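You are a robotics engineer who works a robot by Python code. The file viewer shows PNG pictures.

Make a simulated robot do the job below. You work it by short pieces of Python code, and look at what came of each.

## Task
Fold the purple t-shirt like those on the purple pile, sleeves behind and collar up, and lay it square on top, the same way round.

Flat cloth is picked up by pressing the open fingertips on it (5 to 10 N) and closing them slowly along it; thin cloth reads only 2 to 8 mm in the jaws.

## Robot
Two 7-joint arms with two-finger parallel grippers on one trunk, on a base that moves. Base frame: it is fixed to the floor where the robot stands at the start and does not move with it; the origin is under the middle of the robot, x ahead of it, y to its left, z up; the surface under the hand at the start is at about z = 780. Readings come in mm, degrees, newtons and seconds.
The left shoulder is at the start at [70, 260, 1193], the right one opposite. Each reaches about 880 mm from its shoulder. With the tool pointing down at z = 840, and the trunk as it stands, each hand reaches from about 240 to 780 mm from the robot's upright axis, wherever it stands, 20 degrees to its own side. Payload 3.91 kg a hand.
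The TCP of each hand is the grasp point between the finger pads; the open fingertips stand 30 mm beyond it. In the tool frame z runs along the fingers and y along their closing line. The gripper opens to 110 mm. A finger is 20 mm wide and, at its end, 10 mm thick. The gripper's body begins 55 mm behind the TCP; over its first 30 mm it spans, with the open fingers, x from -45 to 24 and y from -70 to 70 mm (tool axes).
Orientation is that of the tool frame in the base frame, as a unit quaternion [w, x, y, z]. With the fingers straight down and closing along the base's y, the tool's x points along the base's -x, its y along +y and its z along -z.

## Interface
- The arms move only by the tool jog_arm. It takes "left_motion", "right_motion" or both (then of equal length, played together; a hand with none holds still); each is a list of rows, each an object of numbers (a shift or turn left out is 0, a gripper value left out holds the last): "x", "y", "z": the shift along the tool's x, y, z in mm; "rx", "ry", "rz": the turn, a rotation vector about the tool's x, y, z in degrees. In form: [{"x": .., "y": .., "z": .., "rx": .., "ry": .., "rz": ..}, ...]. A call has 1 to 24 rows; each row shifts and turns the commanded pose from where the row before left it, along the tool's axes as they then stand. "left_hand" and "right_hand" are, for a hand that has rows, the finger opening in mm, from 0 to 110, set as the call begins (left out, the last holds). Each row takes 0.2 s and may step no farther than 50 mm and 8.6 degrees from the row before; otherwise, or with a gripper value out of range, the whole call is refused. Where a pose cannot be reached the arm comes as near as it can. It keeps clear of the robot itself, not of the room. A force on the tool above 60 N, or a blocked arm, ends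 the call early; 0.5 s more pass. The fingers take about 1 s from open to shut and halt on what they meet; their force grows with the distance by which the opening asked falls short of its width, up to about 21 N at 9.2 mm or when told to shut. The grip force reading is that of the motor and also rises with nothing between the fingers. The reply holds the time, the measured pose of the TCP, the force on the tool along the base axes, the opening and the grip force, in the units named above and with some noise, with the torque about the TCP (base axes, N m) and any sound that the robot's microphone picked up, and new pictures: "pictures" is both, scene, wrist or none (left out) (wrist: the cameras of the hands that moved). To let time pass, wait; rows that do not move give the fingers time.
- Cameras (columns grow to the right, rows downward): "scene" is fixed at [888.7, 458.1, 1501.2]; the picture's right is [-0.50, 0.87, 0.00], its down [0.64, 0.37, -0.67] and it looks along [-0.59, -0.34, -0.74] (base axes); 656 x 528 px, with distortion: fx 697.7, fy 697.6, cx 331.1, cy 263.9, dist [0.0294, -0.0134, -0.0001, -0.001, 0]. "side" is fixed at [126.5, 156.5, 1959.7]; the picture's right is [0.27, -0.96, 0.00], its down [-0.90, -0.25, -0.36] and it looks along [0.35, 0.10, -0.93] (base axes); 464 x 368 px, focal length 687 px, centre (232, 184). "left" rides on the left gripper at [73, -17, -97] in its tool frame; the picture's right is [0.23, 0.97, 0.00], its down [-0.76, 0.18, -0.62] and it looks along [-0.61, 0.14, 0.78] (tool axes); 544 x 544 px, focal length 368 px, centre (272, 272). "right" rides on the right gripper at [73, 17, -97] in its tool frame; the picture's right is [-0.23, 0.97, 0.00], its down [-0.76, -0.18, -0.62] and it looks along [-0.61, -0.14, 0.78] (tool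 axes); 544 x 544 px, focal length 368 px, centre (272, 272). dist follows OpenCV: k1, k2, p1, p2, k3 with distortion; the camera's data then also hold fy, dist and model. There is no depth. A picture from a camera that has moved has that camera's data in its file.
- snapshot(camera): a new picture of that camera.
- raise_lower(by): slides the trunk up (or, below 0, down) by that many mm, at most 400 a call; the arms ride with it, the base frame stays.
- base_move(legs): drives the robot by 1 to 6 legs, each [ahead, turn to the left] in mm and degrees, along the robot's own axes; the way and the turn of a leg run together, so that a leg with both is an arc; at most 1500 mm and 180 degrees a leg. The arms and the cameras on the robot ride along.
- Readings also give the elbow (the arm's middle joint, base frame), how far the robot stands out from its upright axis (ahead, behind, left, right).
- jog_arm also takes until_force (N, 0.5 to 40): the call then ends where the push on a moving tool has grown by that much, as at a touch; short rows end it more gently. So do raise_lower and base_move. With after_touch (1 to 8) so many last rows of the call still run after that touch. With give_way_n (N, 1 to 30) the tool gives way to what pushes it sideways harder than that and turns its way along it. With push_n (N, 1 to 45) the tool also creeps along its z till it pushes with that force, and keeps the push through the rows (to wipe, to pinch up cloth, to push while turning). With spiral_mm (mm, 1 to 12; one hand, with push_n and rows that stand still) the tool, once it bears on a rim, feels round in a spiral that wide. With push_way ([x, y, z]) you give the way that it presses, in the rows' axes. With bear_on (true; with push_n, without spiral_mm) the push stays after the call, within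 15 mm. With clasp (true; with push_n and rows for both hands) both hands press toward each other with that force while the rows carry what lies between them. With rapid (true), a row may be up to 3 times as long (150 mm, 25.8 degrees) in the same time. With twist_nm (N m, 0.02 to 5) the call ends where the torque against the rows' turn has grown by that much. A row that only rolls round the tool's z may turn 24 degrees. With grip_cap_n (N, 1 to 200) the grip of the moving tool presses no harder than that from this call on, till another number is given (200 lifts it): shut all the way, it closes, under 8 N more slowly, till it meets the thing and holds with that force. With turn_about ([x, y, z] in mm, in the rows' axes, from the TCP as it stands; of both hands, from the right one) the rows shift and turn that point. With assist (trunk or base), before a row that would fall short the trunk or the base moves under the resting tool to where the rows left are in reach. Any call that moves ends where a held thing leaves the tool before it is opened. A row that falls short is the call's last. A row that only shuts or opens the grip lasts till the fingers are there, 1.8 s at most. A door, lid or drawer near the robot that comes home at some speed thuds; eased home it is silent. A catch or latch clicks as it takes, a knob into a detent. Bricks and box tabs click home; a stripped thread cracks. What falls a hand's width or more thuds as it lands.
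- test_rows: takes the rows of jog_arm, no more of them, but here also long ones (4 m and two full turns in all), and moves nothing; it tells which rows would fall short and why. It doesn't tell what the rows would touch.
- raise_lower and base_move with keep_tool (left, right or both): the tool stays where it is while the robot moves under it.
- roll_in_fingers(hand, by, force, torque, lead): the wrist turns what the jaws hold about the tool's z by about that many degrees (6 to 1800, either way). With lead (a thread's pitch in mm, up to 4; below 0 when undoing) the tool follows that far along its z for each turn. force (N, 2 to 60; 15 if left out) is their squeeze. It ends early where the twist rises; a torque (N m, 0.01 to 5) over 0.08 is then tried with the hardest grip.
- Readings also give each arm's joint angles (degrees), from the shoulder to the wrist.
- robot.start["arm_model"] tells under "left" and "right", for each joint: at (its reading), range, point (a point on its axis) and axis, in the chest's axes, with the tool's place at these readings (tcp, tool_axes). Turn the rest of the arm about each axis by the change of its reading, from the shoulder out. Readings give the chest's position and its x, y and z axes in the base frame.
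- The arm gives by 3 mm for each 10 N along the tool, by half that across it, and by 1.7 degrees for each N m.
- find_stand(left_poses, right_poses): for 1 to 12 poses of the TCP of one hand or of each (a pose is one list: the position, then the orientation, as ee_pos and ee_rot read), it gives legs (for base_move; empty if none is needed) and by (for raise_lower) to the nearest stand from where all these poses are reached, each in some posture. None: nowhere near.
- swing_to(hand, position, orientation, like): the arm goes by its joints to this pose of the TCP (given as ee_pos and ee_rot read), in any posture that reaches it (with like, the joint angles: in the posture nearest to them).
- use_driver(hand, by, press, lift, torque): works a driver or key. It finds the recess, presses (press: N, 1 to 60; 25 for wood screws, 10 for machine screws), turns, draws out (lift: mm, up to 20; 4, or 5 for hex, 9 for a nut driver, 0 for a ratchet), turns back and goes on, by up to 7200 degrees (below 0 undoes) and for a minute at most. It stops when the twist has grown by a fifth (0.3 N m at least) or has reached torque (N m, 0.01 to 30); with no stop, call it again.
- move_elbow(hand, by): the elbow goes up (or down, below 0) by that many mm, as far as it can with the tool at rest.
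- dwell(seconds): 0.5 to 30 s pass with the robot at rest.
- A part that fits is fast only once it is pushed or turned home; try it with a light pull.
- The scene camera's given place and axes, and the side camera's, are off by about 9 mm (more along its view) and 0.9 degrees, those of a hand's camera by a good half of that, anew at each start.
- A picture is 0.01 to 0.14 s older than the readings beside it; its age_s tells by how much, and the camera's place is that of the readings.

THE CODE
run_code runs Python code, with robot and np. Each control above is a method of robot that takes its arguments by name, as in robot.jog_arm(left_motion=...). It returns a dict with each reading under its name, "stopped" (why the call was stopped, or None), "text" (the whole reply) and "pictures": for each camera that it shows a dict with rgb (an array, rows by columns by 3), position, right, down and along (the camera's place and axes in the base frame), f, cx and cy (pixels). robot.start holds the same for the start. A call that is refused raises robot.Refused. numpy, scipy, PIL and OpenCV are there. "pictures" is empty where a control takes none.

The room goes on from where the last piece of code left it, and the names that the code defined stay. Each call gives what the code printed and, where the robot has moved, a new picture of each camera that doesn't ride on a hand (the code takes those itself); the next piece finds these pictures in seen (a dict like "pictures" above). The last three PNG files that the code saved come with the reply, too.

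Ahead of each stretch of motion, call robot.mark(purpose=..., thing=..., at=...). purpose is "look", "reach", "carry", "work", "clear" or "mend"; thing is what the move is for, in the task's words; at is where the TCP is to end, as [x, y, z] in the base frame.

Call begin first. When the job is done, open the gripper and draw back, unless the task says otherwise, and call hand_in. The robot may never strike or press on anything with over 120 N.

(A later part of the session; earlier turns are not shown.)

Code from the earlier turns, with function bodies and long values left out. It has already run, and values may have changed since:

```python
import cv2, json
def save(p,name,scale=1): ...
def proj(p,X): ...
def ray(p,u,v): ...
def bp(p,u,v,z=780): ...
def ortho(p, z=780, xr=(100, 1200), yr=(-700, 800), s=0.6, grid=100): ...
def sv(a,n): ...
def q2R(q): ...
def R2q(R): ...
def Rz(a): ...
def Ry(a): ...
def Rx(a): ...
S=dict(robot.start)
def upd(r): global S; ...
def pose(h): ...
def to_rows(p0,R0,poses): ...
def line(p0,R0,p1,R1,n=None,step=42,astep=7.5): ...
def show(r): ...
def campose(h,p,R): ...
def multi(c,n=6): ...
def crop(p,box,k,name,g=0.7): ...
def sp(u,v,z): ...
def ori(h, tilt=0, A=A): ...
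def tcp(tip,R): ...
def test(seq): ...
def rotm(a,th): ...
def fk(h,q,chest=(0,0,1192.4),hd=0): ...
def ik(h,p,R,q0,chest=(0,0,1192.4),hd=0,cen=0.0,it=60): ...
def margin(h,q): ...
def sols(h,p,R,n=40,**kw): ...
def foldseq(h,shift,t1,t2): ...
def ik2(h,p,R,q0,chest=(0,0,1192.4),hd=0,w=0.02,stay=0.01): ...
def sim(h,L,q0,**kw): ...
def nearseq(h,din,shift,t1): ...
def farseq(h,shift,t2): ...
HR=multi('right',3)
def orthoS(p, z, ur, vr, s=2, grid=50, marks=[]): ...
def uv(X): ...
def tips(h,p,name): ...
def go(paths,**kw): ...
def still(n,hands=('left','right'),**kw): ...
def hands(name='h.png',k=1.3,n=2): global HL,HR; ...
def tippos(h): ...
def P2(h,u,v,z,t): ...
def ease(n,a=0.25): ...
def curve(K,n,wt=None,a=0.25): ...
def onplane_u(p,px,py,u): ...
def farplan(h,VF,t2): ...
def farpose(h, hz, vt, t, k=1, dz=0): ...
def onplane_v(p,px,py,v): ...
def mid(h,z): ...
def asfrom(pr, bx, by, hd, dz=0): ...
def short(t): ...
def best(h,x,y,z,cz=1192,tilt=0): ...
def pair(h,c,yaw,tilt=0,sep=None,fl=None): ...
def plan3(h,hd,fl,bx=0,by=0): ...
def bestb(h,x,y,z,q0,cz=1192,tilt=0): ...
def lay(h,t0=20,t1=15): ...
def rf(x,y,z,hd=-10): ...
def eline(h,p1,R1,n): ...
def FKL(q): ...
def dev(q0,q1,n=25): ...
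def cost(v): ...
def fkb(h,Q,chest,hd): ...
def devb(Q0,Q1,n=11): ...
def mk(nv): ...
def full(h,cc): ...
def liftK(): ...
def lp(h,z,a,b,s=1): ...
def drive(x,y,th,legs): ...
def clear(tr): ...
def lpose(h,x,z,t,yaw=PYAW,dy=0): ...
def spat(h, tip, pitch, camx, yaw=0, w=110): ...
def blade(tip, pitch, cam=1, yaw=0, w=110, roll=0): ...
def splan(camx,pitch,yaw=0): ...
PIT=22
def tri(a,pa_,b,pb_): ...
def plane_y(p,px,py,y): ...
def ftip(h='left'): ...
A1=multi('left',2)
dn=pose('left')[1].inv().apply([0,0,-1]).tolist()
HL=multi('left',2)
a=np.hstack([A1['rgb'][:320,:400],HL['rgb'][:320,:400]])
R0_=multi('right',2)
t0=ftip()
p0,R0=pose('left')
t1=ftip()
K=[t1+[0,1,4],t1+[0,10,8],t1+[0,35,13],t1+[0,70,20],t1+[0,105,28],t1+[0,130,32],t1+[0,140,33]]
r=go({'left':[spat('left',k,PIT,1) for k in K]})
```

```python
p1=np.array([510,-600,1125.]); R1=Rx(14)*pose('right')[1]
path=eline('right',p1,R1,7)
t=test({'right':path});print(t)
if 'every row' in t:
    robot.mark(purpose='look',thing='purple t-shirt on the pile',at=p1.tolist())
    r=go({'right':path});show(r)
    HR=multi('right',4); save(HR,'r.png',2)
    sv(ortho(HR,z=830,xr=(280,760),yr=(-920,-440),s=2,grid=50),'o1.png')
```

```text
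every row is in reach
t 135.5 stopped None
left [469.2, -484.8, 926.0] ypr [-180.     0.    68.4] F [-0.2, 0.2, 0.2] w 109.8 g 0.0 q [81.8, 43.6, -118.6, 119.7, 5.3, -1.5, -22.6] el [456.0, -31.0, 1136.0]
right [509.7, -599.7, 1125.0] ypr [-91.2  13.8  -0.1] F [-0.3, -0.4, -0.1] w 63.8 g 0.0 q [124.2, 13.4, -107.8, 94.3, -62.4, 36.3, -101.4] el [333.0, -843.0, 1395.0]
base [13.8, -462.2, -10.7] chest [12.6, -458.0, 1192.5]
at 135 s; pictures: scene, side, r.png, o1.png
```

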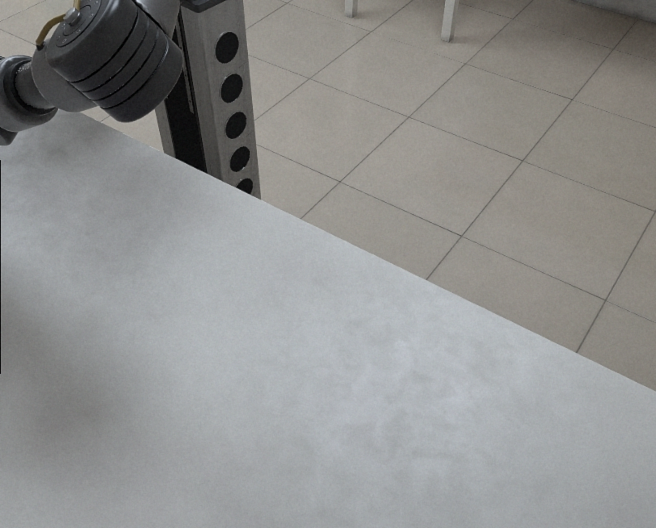

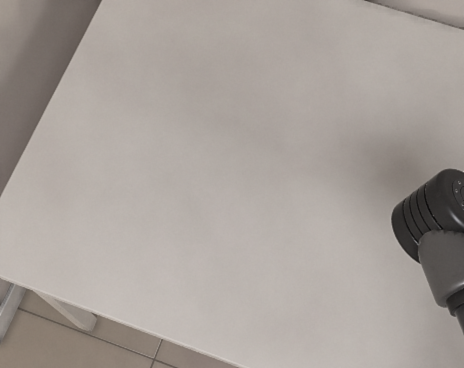

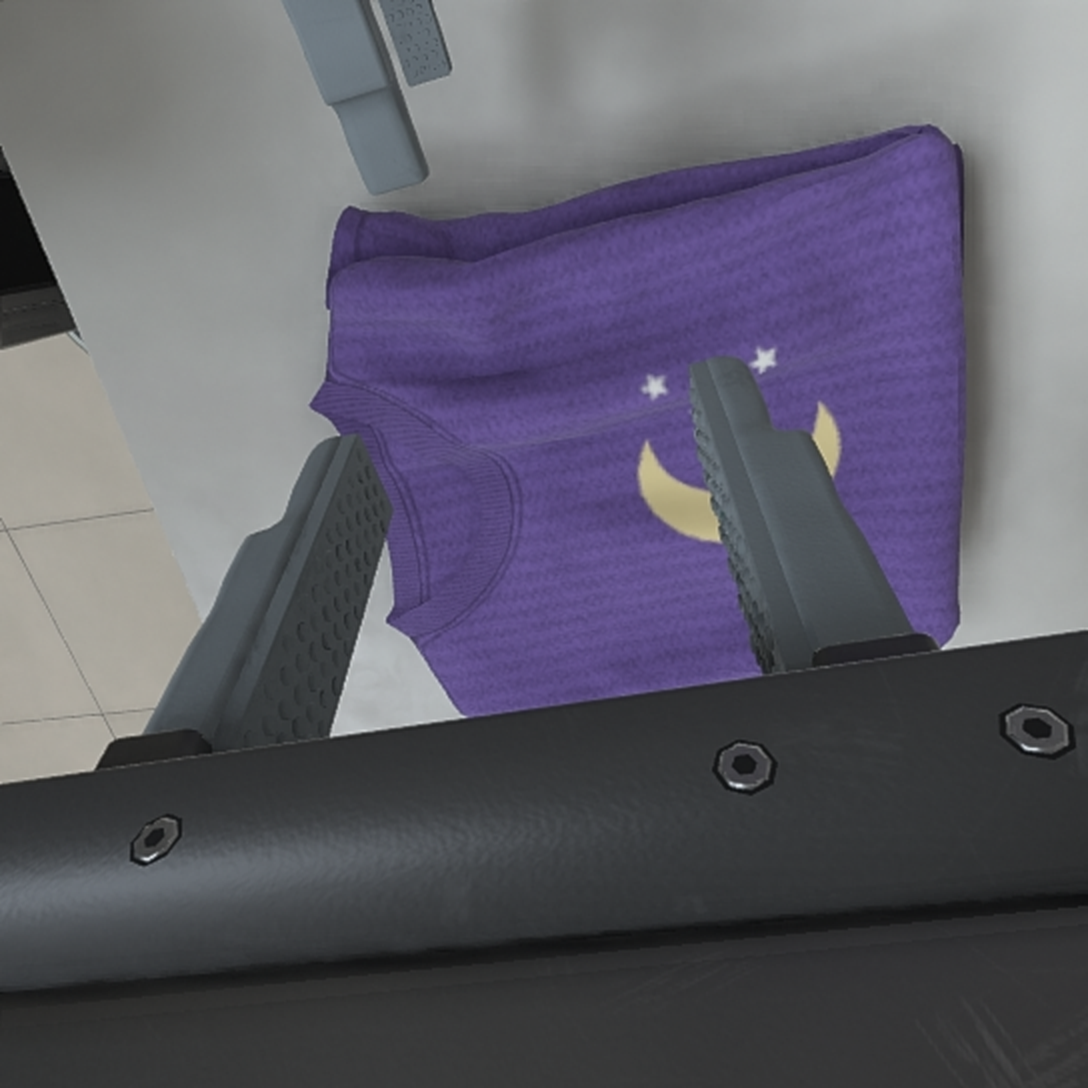

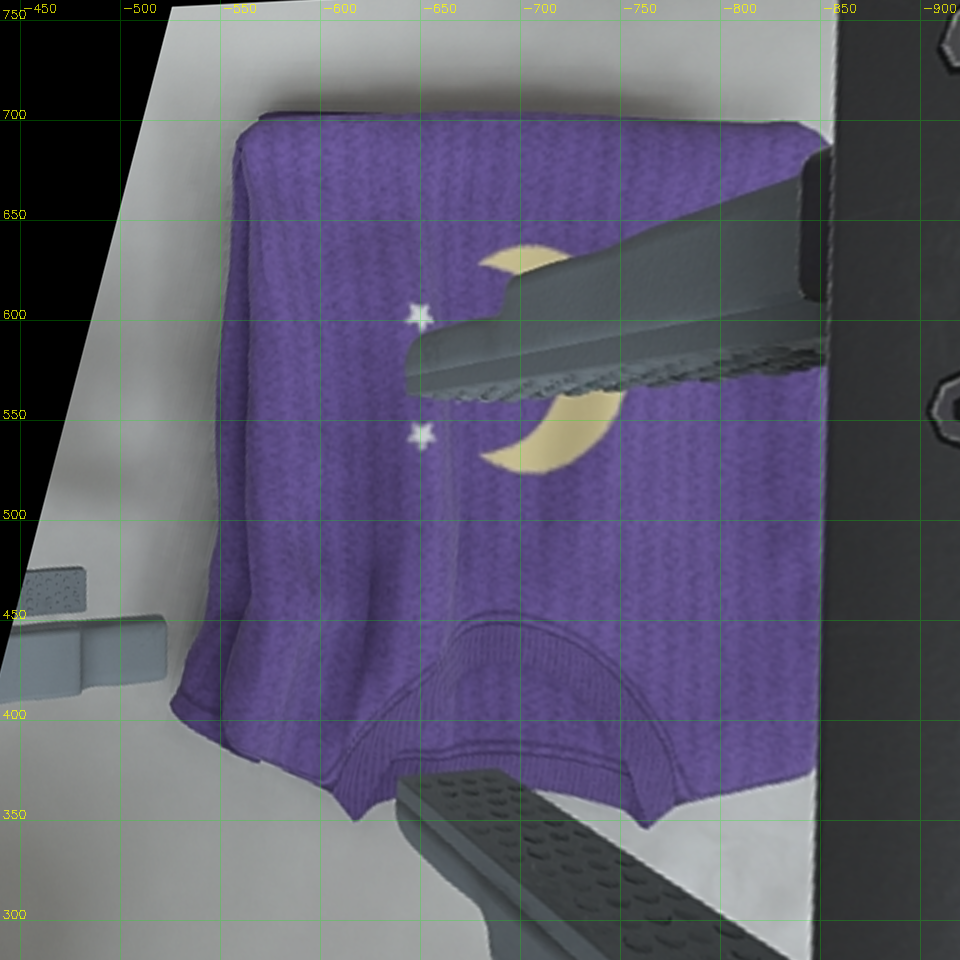

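```python
K=curve([ftip(),[410,-505,828],[401,-535,817],[400,-552,818]],7)
robot.mark(purpose='mend',thing='purple t-shirt, slide the hem corner back in',at=spat('left',[404,-615,828],PIT,1)[0].tolist())
r=go({'left':[spat('left',k,PIT,1) for k in K]});show(r)
K=[[400,-557,821],[400,-562,825],[400,-566,829],[400,-570,831],[400,-574,831]]
r=go({'left':[spat('left',k,PIT,1) for k in K]},until_force=4);print(ftip(),r['stopped'],S['left_wrist_force'])
if ftip()[1]<-571:
    p0,R0=pose('left')
    K=[np.zeros(3)]*4+[np.array([4,-30,0])*k/10 for k in range(1,11)]
    r=go({'left':[(p0+k,R0) for k in K]},push_n=3,push_way=dn);print(ftip(),S['left_wrist_force'])
hands(k=1.4,n=3); sv(ortho(HR,z=830,xr=(280,760),yr=(-920,-440),s=2,grid=50),'o1.png')
```

```text
t 137.4 stopped None
left [400.0, -547.3, 885.4] ypr [-180.    -0.2   67.8] F [0.0, 1.0, 0.5] w 109.8 g 0.1 q [72.3, 32.8, -118.4, 122.1, 9.9, -16.5, -28.5] el [470.0, -94.0, 1077.0]
right [510.0, -599.8, 1124.8] ypr [-91.2  13.8  -0.1] F [-0.3, -0.4, -0.3] w 63.8 g 0.0 q [124.2, 13.5, -107.8, 94.3, -62.4, 36.2, -101.4] el [333.0, -843.0, 1395.0]
base [13.8, -462.2, -10.7] chest [12.5, -458.1, 1192.3]
[ 400.  -573.7  831.3] None [-0.1, 1.2, 1.1]
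[ 404.  -603.4  829.7] [-0.4, 2.5, 3.6]
at 142 s; pictures: scene, side, h.png, o1.png
```

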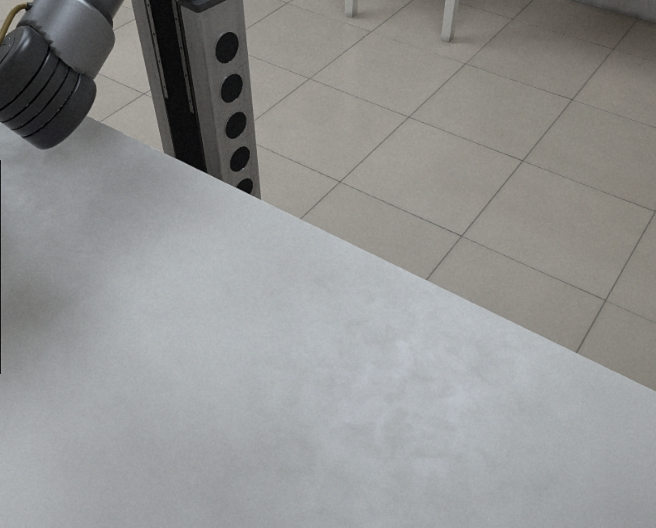

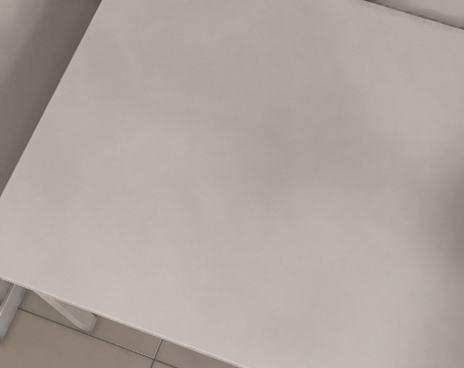

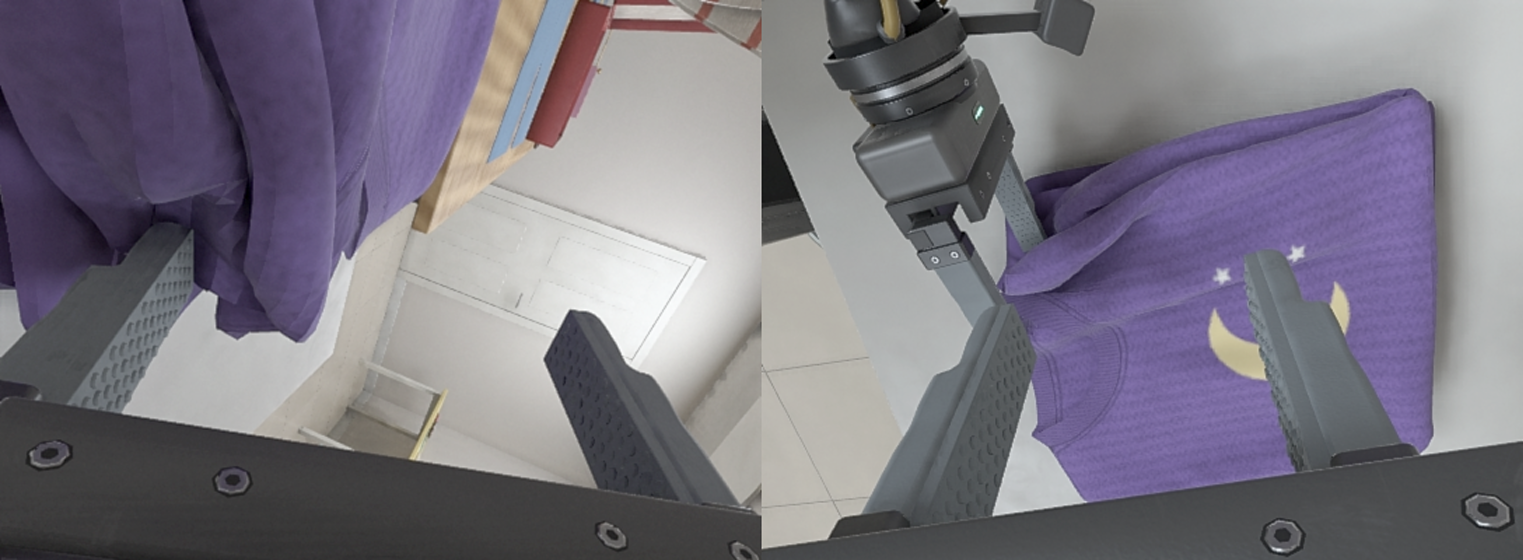

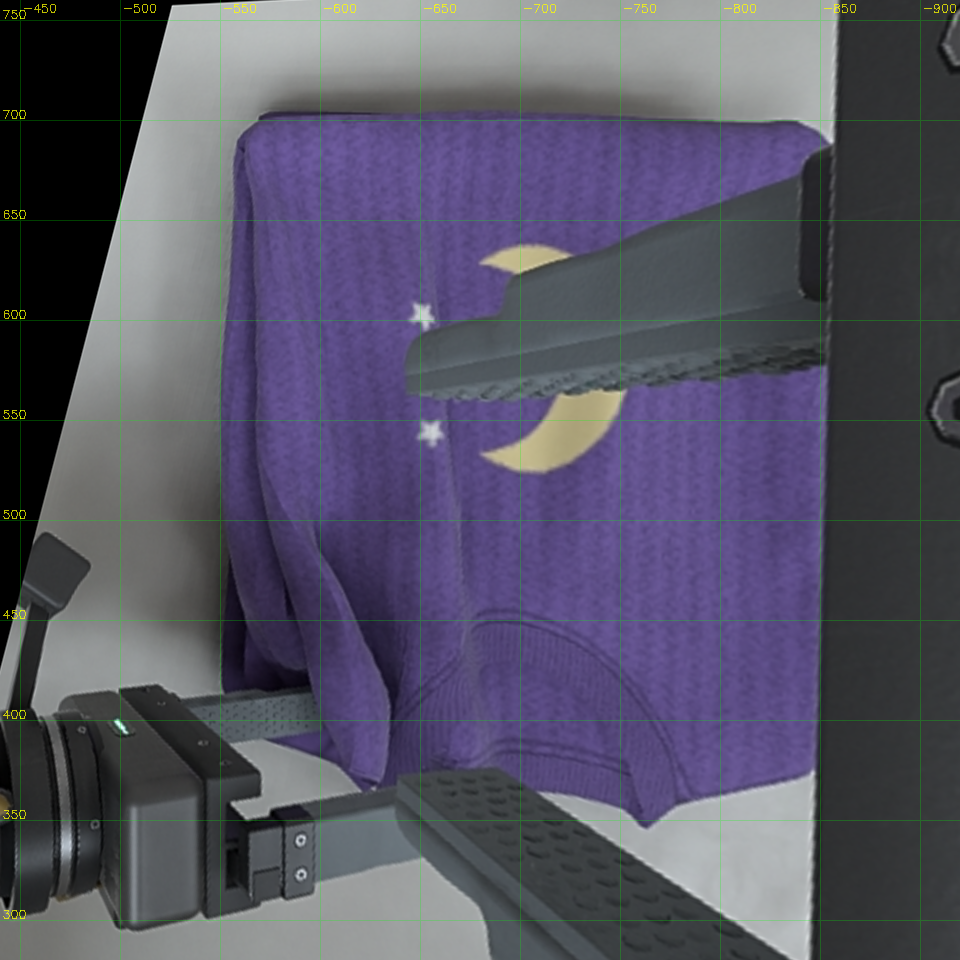

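```python
p0,R0=pose('left')
K=[np.array([-2,29,0])*k/8 for k in range(1,9)]
robot.mark(purpose='mend',thing='purple t-shirt, ease the hem corner back to the edge',at=(p0+K[-1]).tolist())
r=go({'left':[(p0+k,R0) for k in K]},push_n=3,push_way=dn);print(ftip(),S['left_wrist_force'])
hands(k=1.4,n=3); sv(ortho(HR,z=830,xr=(280,760),yr=(-920,-440),s=2,grid=50),'o1.png')
```

```text
[ 401.9 -575.5  825. ] [-0.1, 0.2, 0.2]
at 144 s; pictures: scene, side, h.png, o1.png
```

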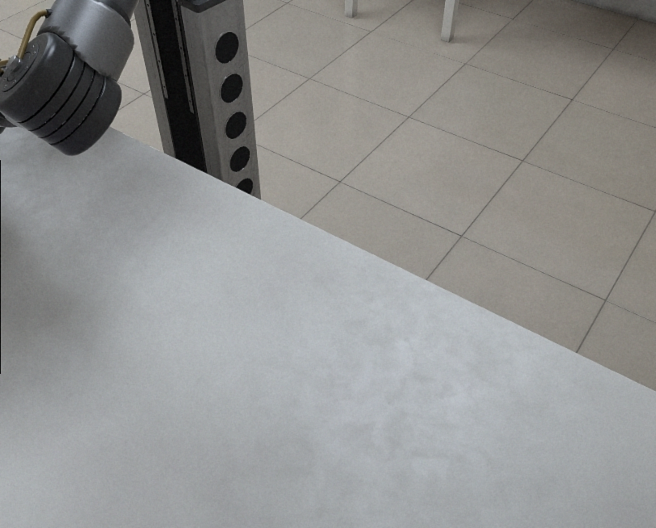

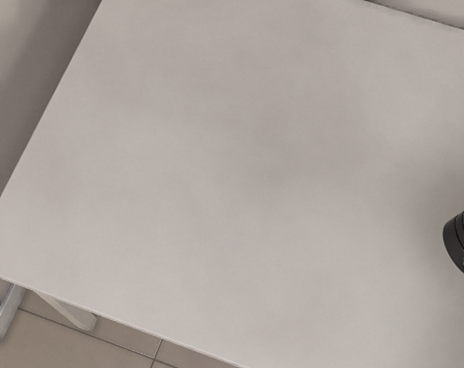

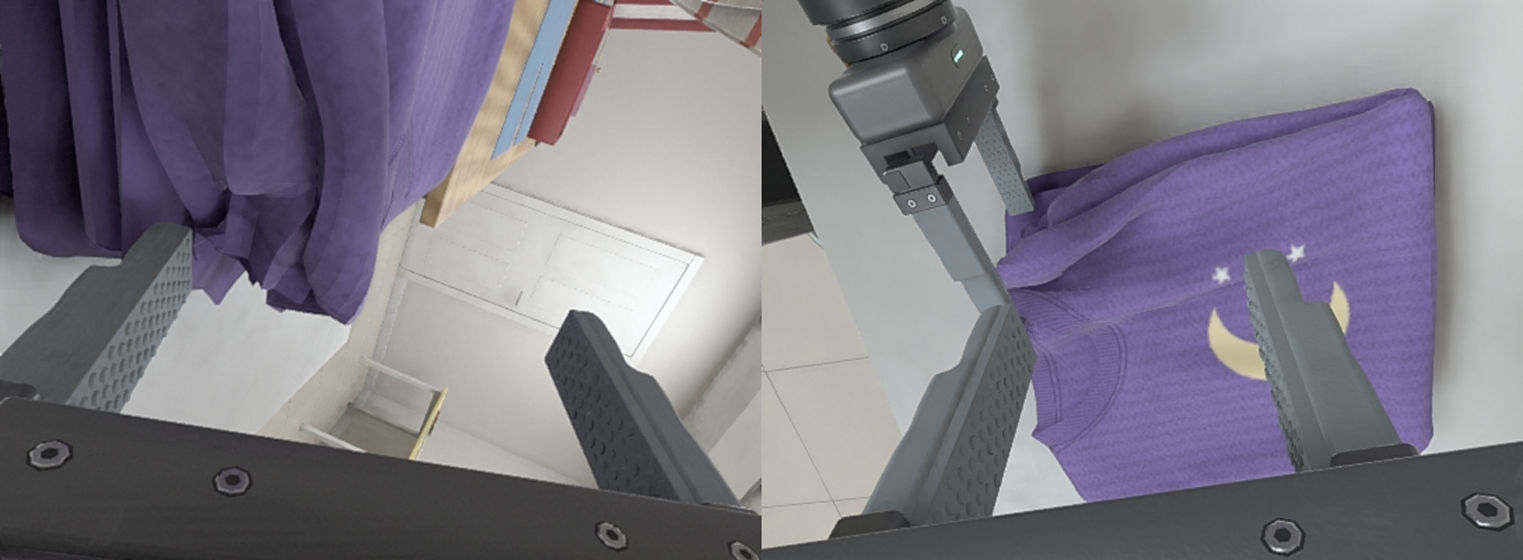

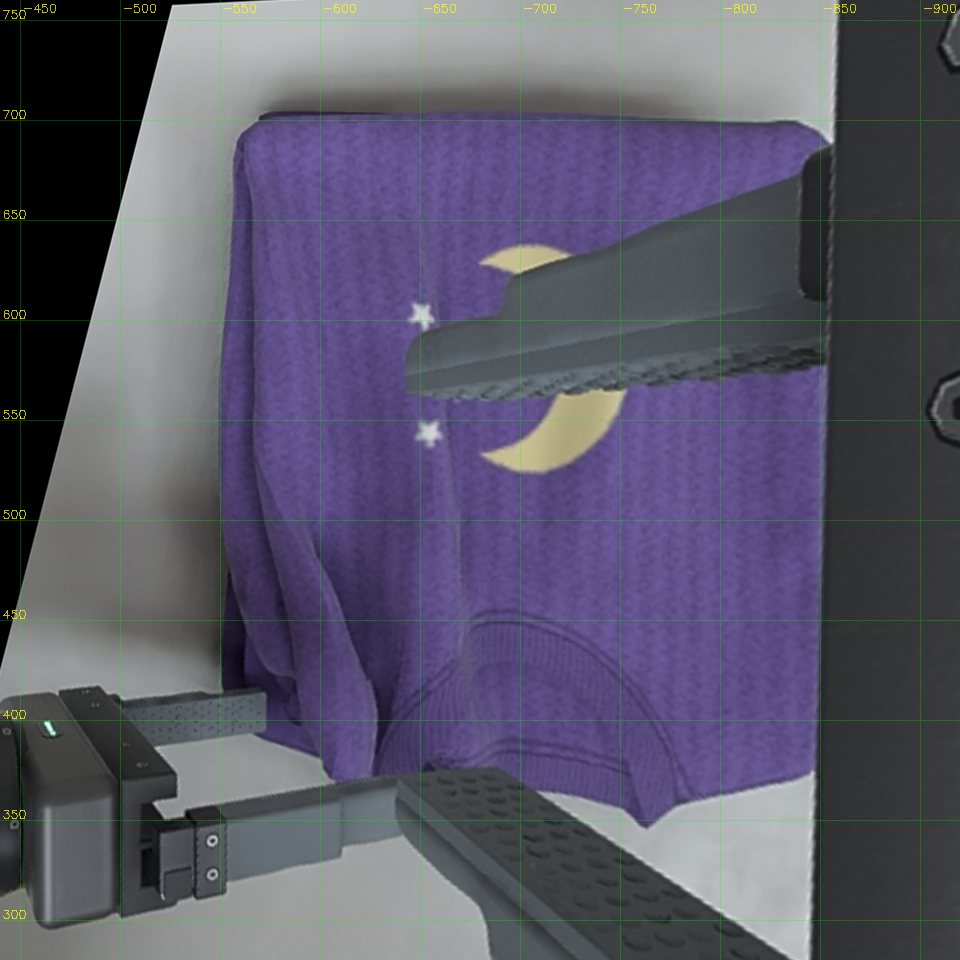

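```python
t1=ftip()
K=[t1+[0,6,5],t1+[0,25,12],t1+[0,50,18],t1+[0,65,20]]
robot.mark(purpose='mend',thing='purple t-shirt, draw the finger out',at=spat('left',K[-1],PIT,1)[0].tolist())
r=go({'left':[spat('left',k,PIT,1) for k in K]});print(ftip())
hands(k=1.4,n=4); crop(HL,(20,0,340,280),4,'c1.png',0.5); crop(HR,(130,70,330,270),5,'c2.png',0.55)
```

```text
[ 402.2 -509.8  844.6]
at 145 s; pictures: scene, side, h.png, c1.png, c2.png
```

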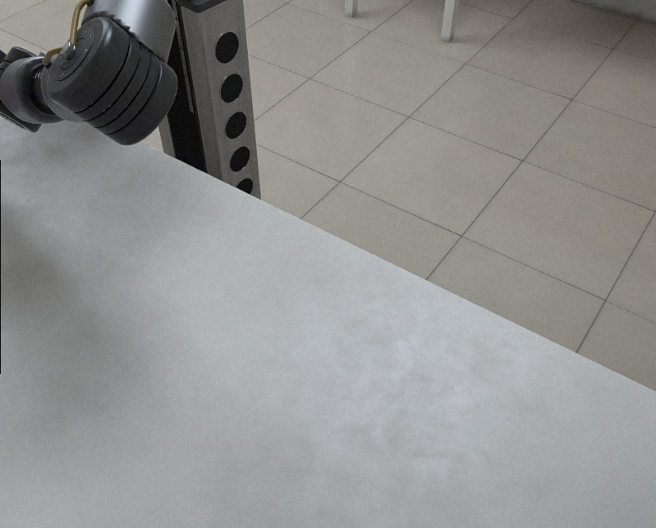

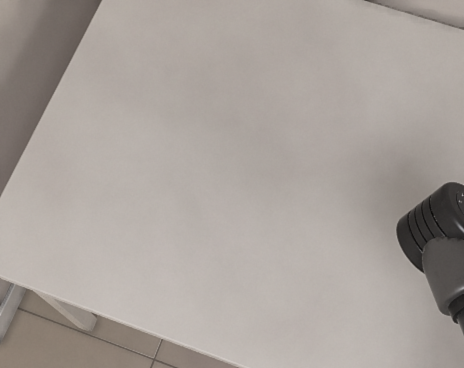

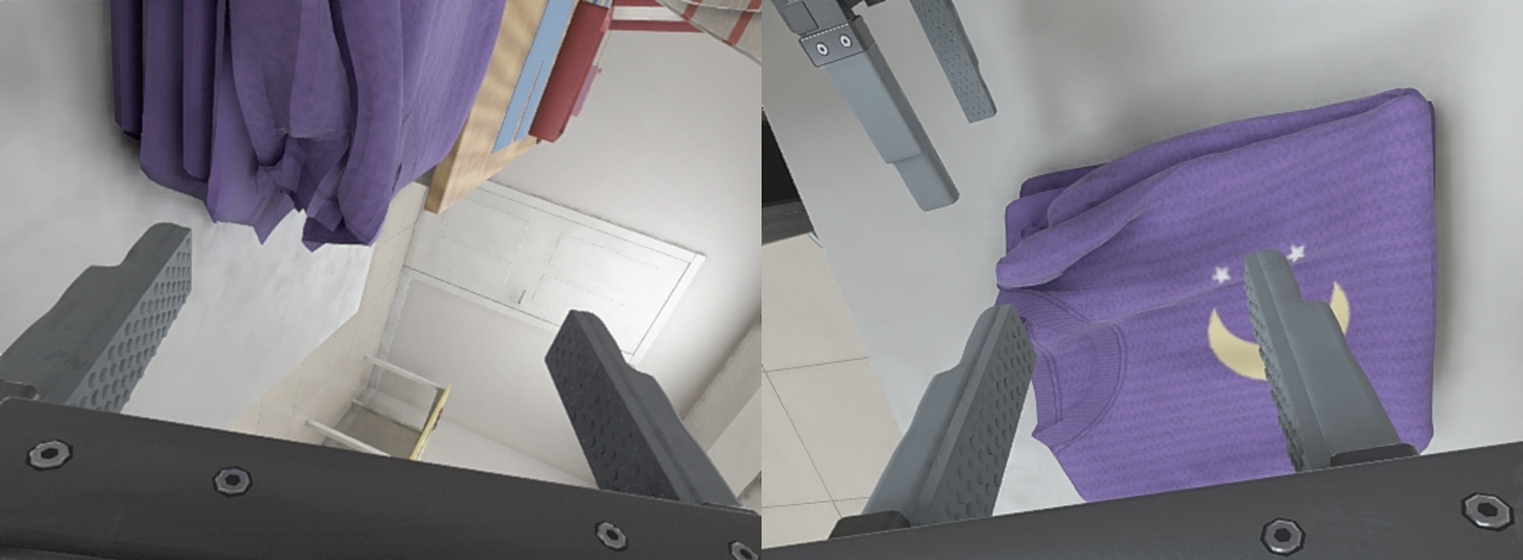

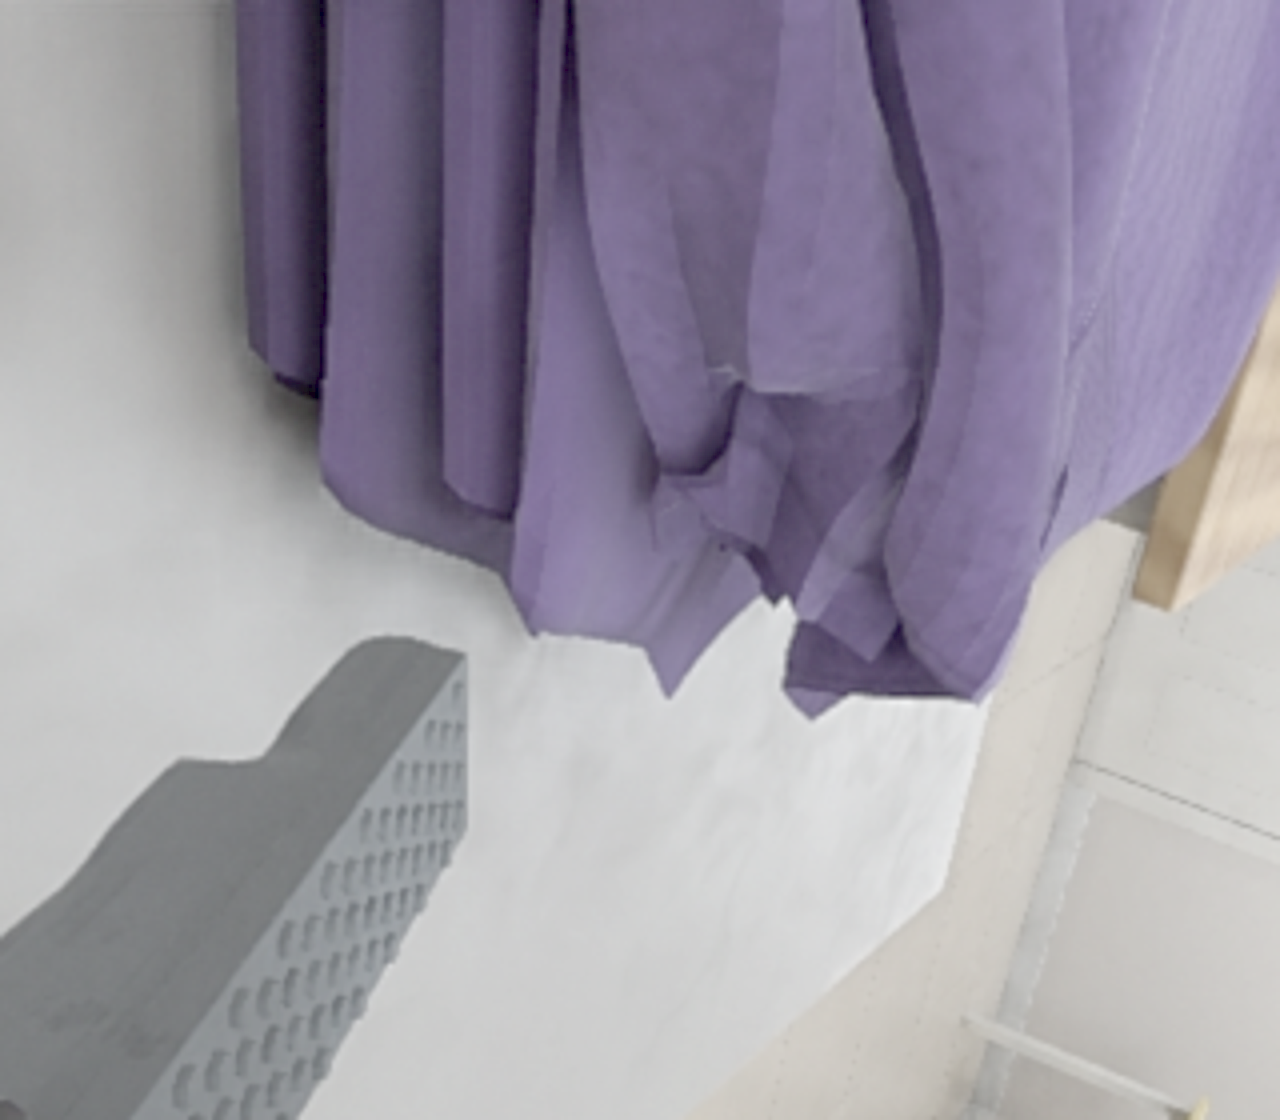

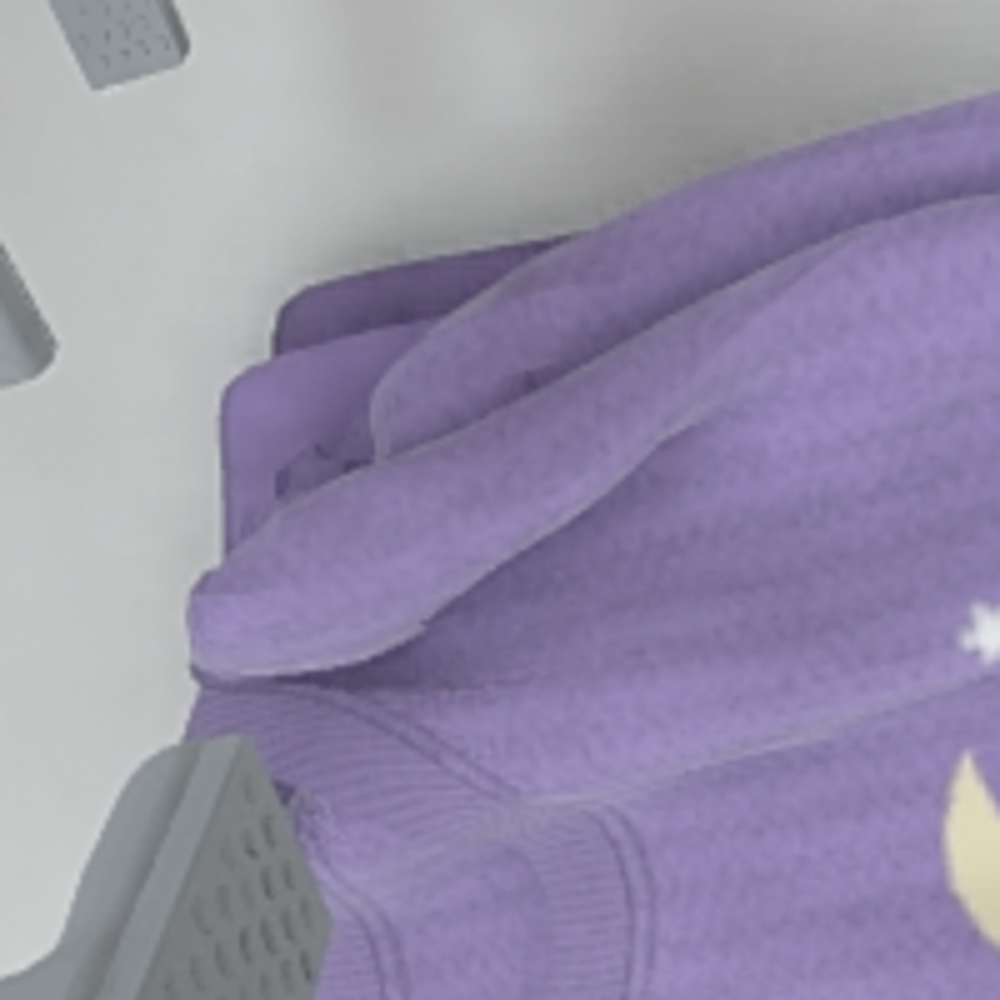

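```python
for nm,a,b in[('upper corner',(168,198),(265,175)),('lower kink',(204.4,152),(205,96)),('pile top corner',(175.6,148),(153.7,158.7)),('lower hem bit',(186,166),(185,119)),('pile bottom shirt corner',(186,130),(102,123))]:
    print(nm,tri(HR,a,HL,b))
for y in(-570,-590,-610): print(y,[plane_y(HL,*p,y).tolist() for p in[(287,60),(254,70),(243,140),(208,50),(165,50)]])
print([bp(HR,*p,z=z).round().tolist() for p,z in[((215,195),870),((186,172),865),((260,158),860),((235,122),835)]])
```

```text
upper corner (array([ 383.4, -610.3,  868.1]), np.float64(1.8))
lower kink (array([ 425.9, -577.5,  839.8]), np.float64(0.9))
pile top corner (array([ 390.4, -567.1,  819.6]), np.float64(2.1))
lower hem bit (array([ 402.5, -588.6,  824.2]), np.float64(9.4))
pile bottom shirt corner (array([ 403.9, -552.7,  800.3]), np.float64(0.9))
-570 [[452.0, -570.0, 878.8], [444.6, -570.0, 865.5], [414.7, -570.0, 866.2], [446.2, -570.0, 843.0], [440.5, -570.0, 821.7]]
-590 [[449.2, -590.0, 872.2], [440.8, -590.0, 857.2], [407.3, -590.0, 858.1], [442.6, -590.0, 832.0], [436.3, -590.0, 808.0]]
-610 [[446.3, -610.0, 865.6], [437.1, -610.0, 849.0], [399.8, -610.0, 850.0], [439.0, -610.0, 821.0], [432.0, -610.0, 794.4]]
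[[431.0, -618.0, 870.0], [409.0, -590.0, 865.0], [484.0, -595.0, 860.0], [465.0, -557.0, 835.0]]
at 145 s; pictures: none, as the robot has not moved
```

```python
K=curve([[*ftip(),22],[408,-555,897,42],[411,-632,895,62],[411,-643,870,65],[411,-642,846,65]],12,wt=[1,1,1,1.5],a=0.2)
pl_=[spat('left',k[:3],k[3],1) for k in K]
pr_=eline('right',[615,-610,1130],Ry(8)*pose('right')[1],6); pr_+=[pr_[-1]]*(len(pl_)-6)
st=[spat('left',k,65,1) for k in np.linspace([411,-642,846],[411,-602,841],9)[1:]]
t=test({'left':pl_+st,'right':pr_+[pr_[-1]]*8});print(t)
if 'every row' in t:
    robot.mark(purpose='mend',thing='purple t-shirt, smooth the shoulder flat',at=st[-1][0].tolist())
    r=go({'left':pl_,'right':pr_});show(r);print(ftip())
    r=go({'left':st},until_force=4);print(ftip(),S['left_wrist_force'],r['stopped'])
    hands(k=1.4,n=3); sv(ortho(HR,z=835,xr=(280,760),yr=(-920,-440),s=2,grid=50),'o1.png')
```

```text
every row is in reach
t 148.2 stopped None
left [410.9, -684.2, 899.5] ypr [-1.8e+02  1.0e-01  2.5e+01] F [0.0, 0.2, 0.2] w 109.8 g 0.1 q [102.8, -10.7, -118.3, 98.0, -36.2, -3.9, 29.3] el [466.0, -377.0, 1260.0]
right [615.0, -610.5, 1130.1] ypr [-93.2  13.4  -8.4] F [-0.3, -0.3, -0.3] w 63.8 g 0.1 q [121.4, -8.9, -137.6, 48.2, -60.5, 72.3, -125.2] el [370.0, -709.0, 1367.0]
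base [13.8, -462.2, -10.7] chest [12.5, -458.4, 1193.1]
[ 411.  -642.6  847. ]
[ 411.  -602.   840.2] [0.1, 0.2, 0.2] None
at 150 s; pictures: scene, side, h.png, o1.png
```

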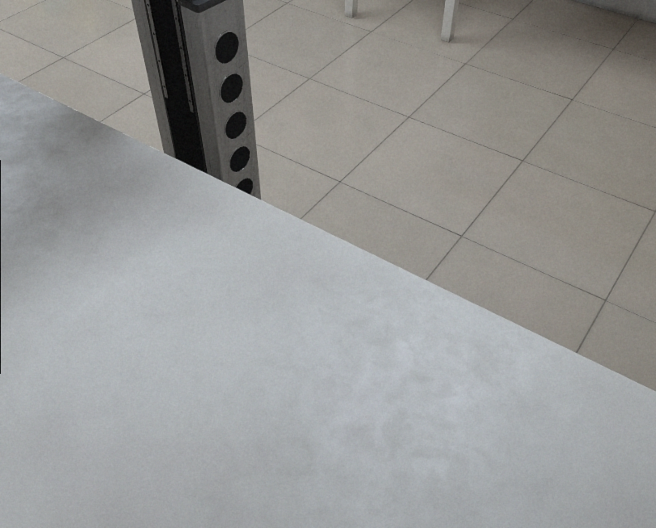

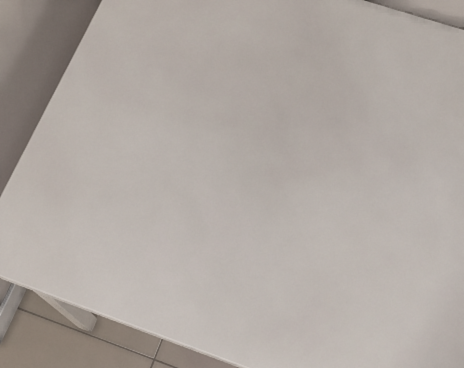

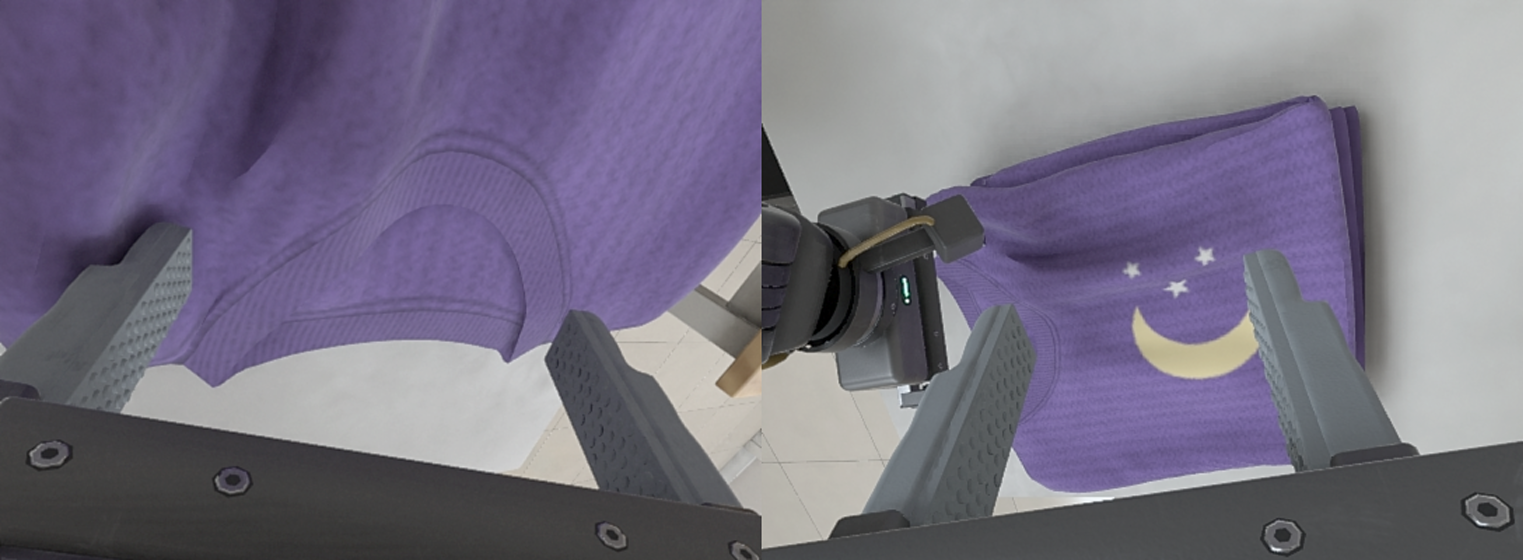

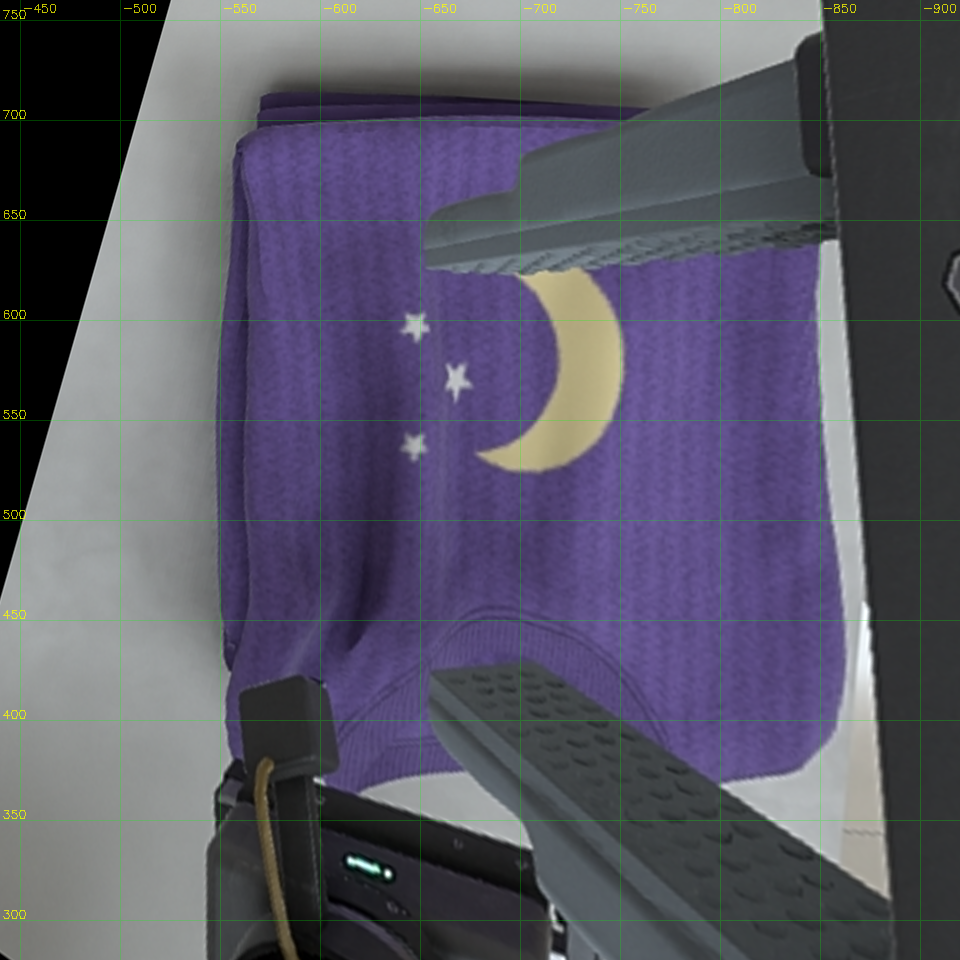

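```python
K=curve([[*ftip(),65],[413,-602,865,63],[450,-560,900,52],[500,-490,905,40]],8,wt=[1,1,1,1.5],a=0.2)
pl_=[spat('left',k[:3],k[3],1) for k in K]
t=test({'left':pl_});print(t)
if 'every row' in t:
    robot.mark(purpose='clear',thing='purple t-shirt on the pile',at=pl_[-1][0].tolist())
    r=go({'left':pl_});print(ftip())
    hands(k=1.4,n=4); sv(ortho(HR,z=835,xr=(280,760),yr=(-920,-440),s=2,grid=50),'o1.png'); crop(HL,(0,0,400,330),3,'c1.png',0.55)
```

```text
every row is in reach
[ 500.7 -489.9  904.8]
at 152 s; pictures: scene, side, h.png, o1.png, c1.png
```

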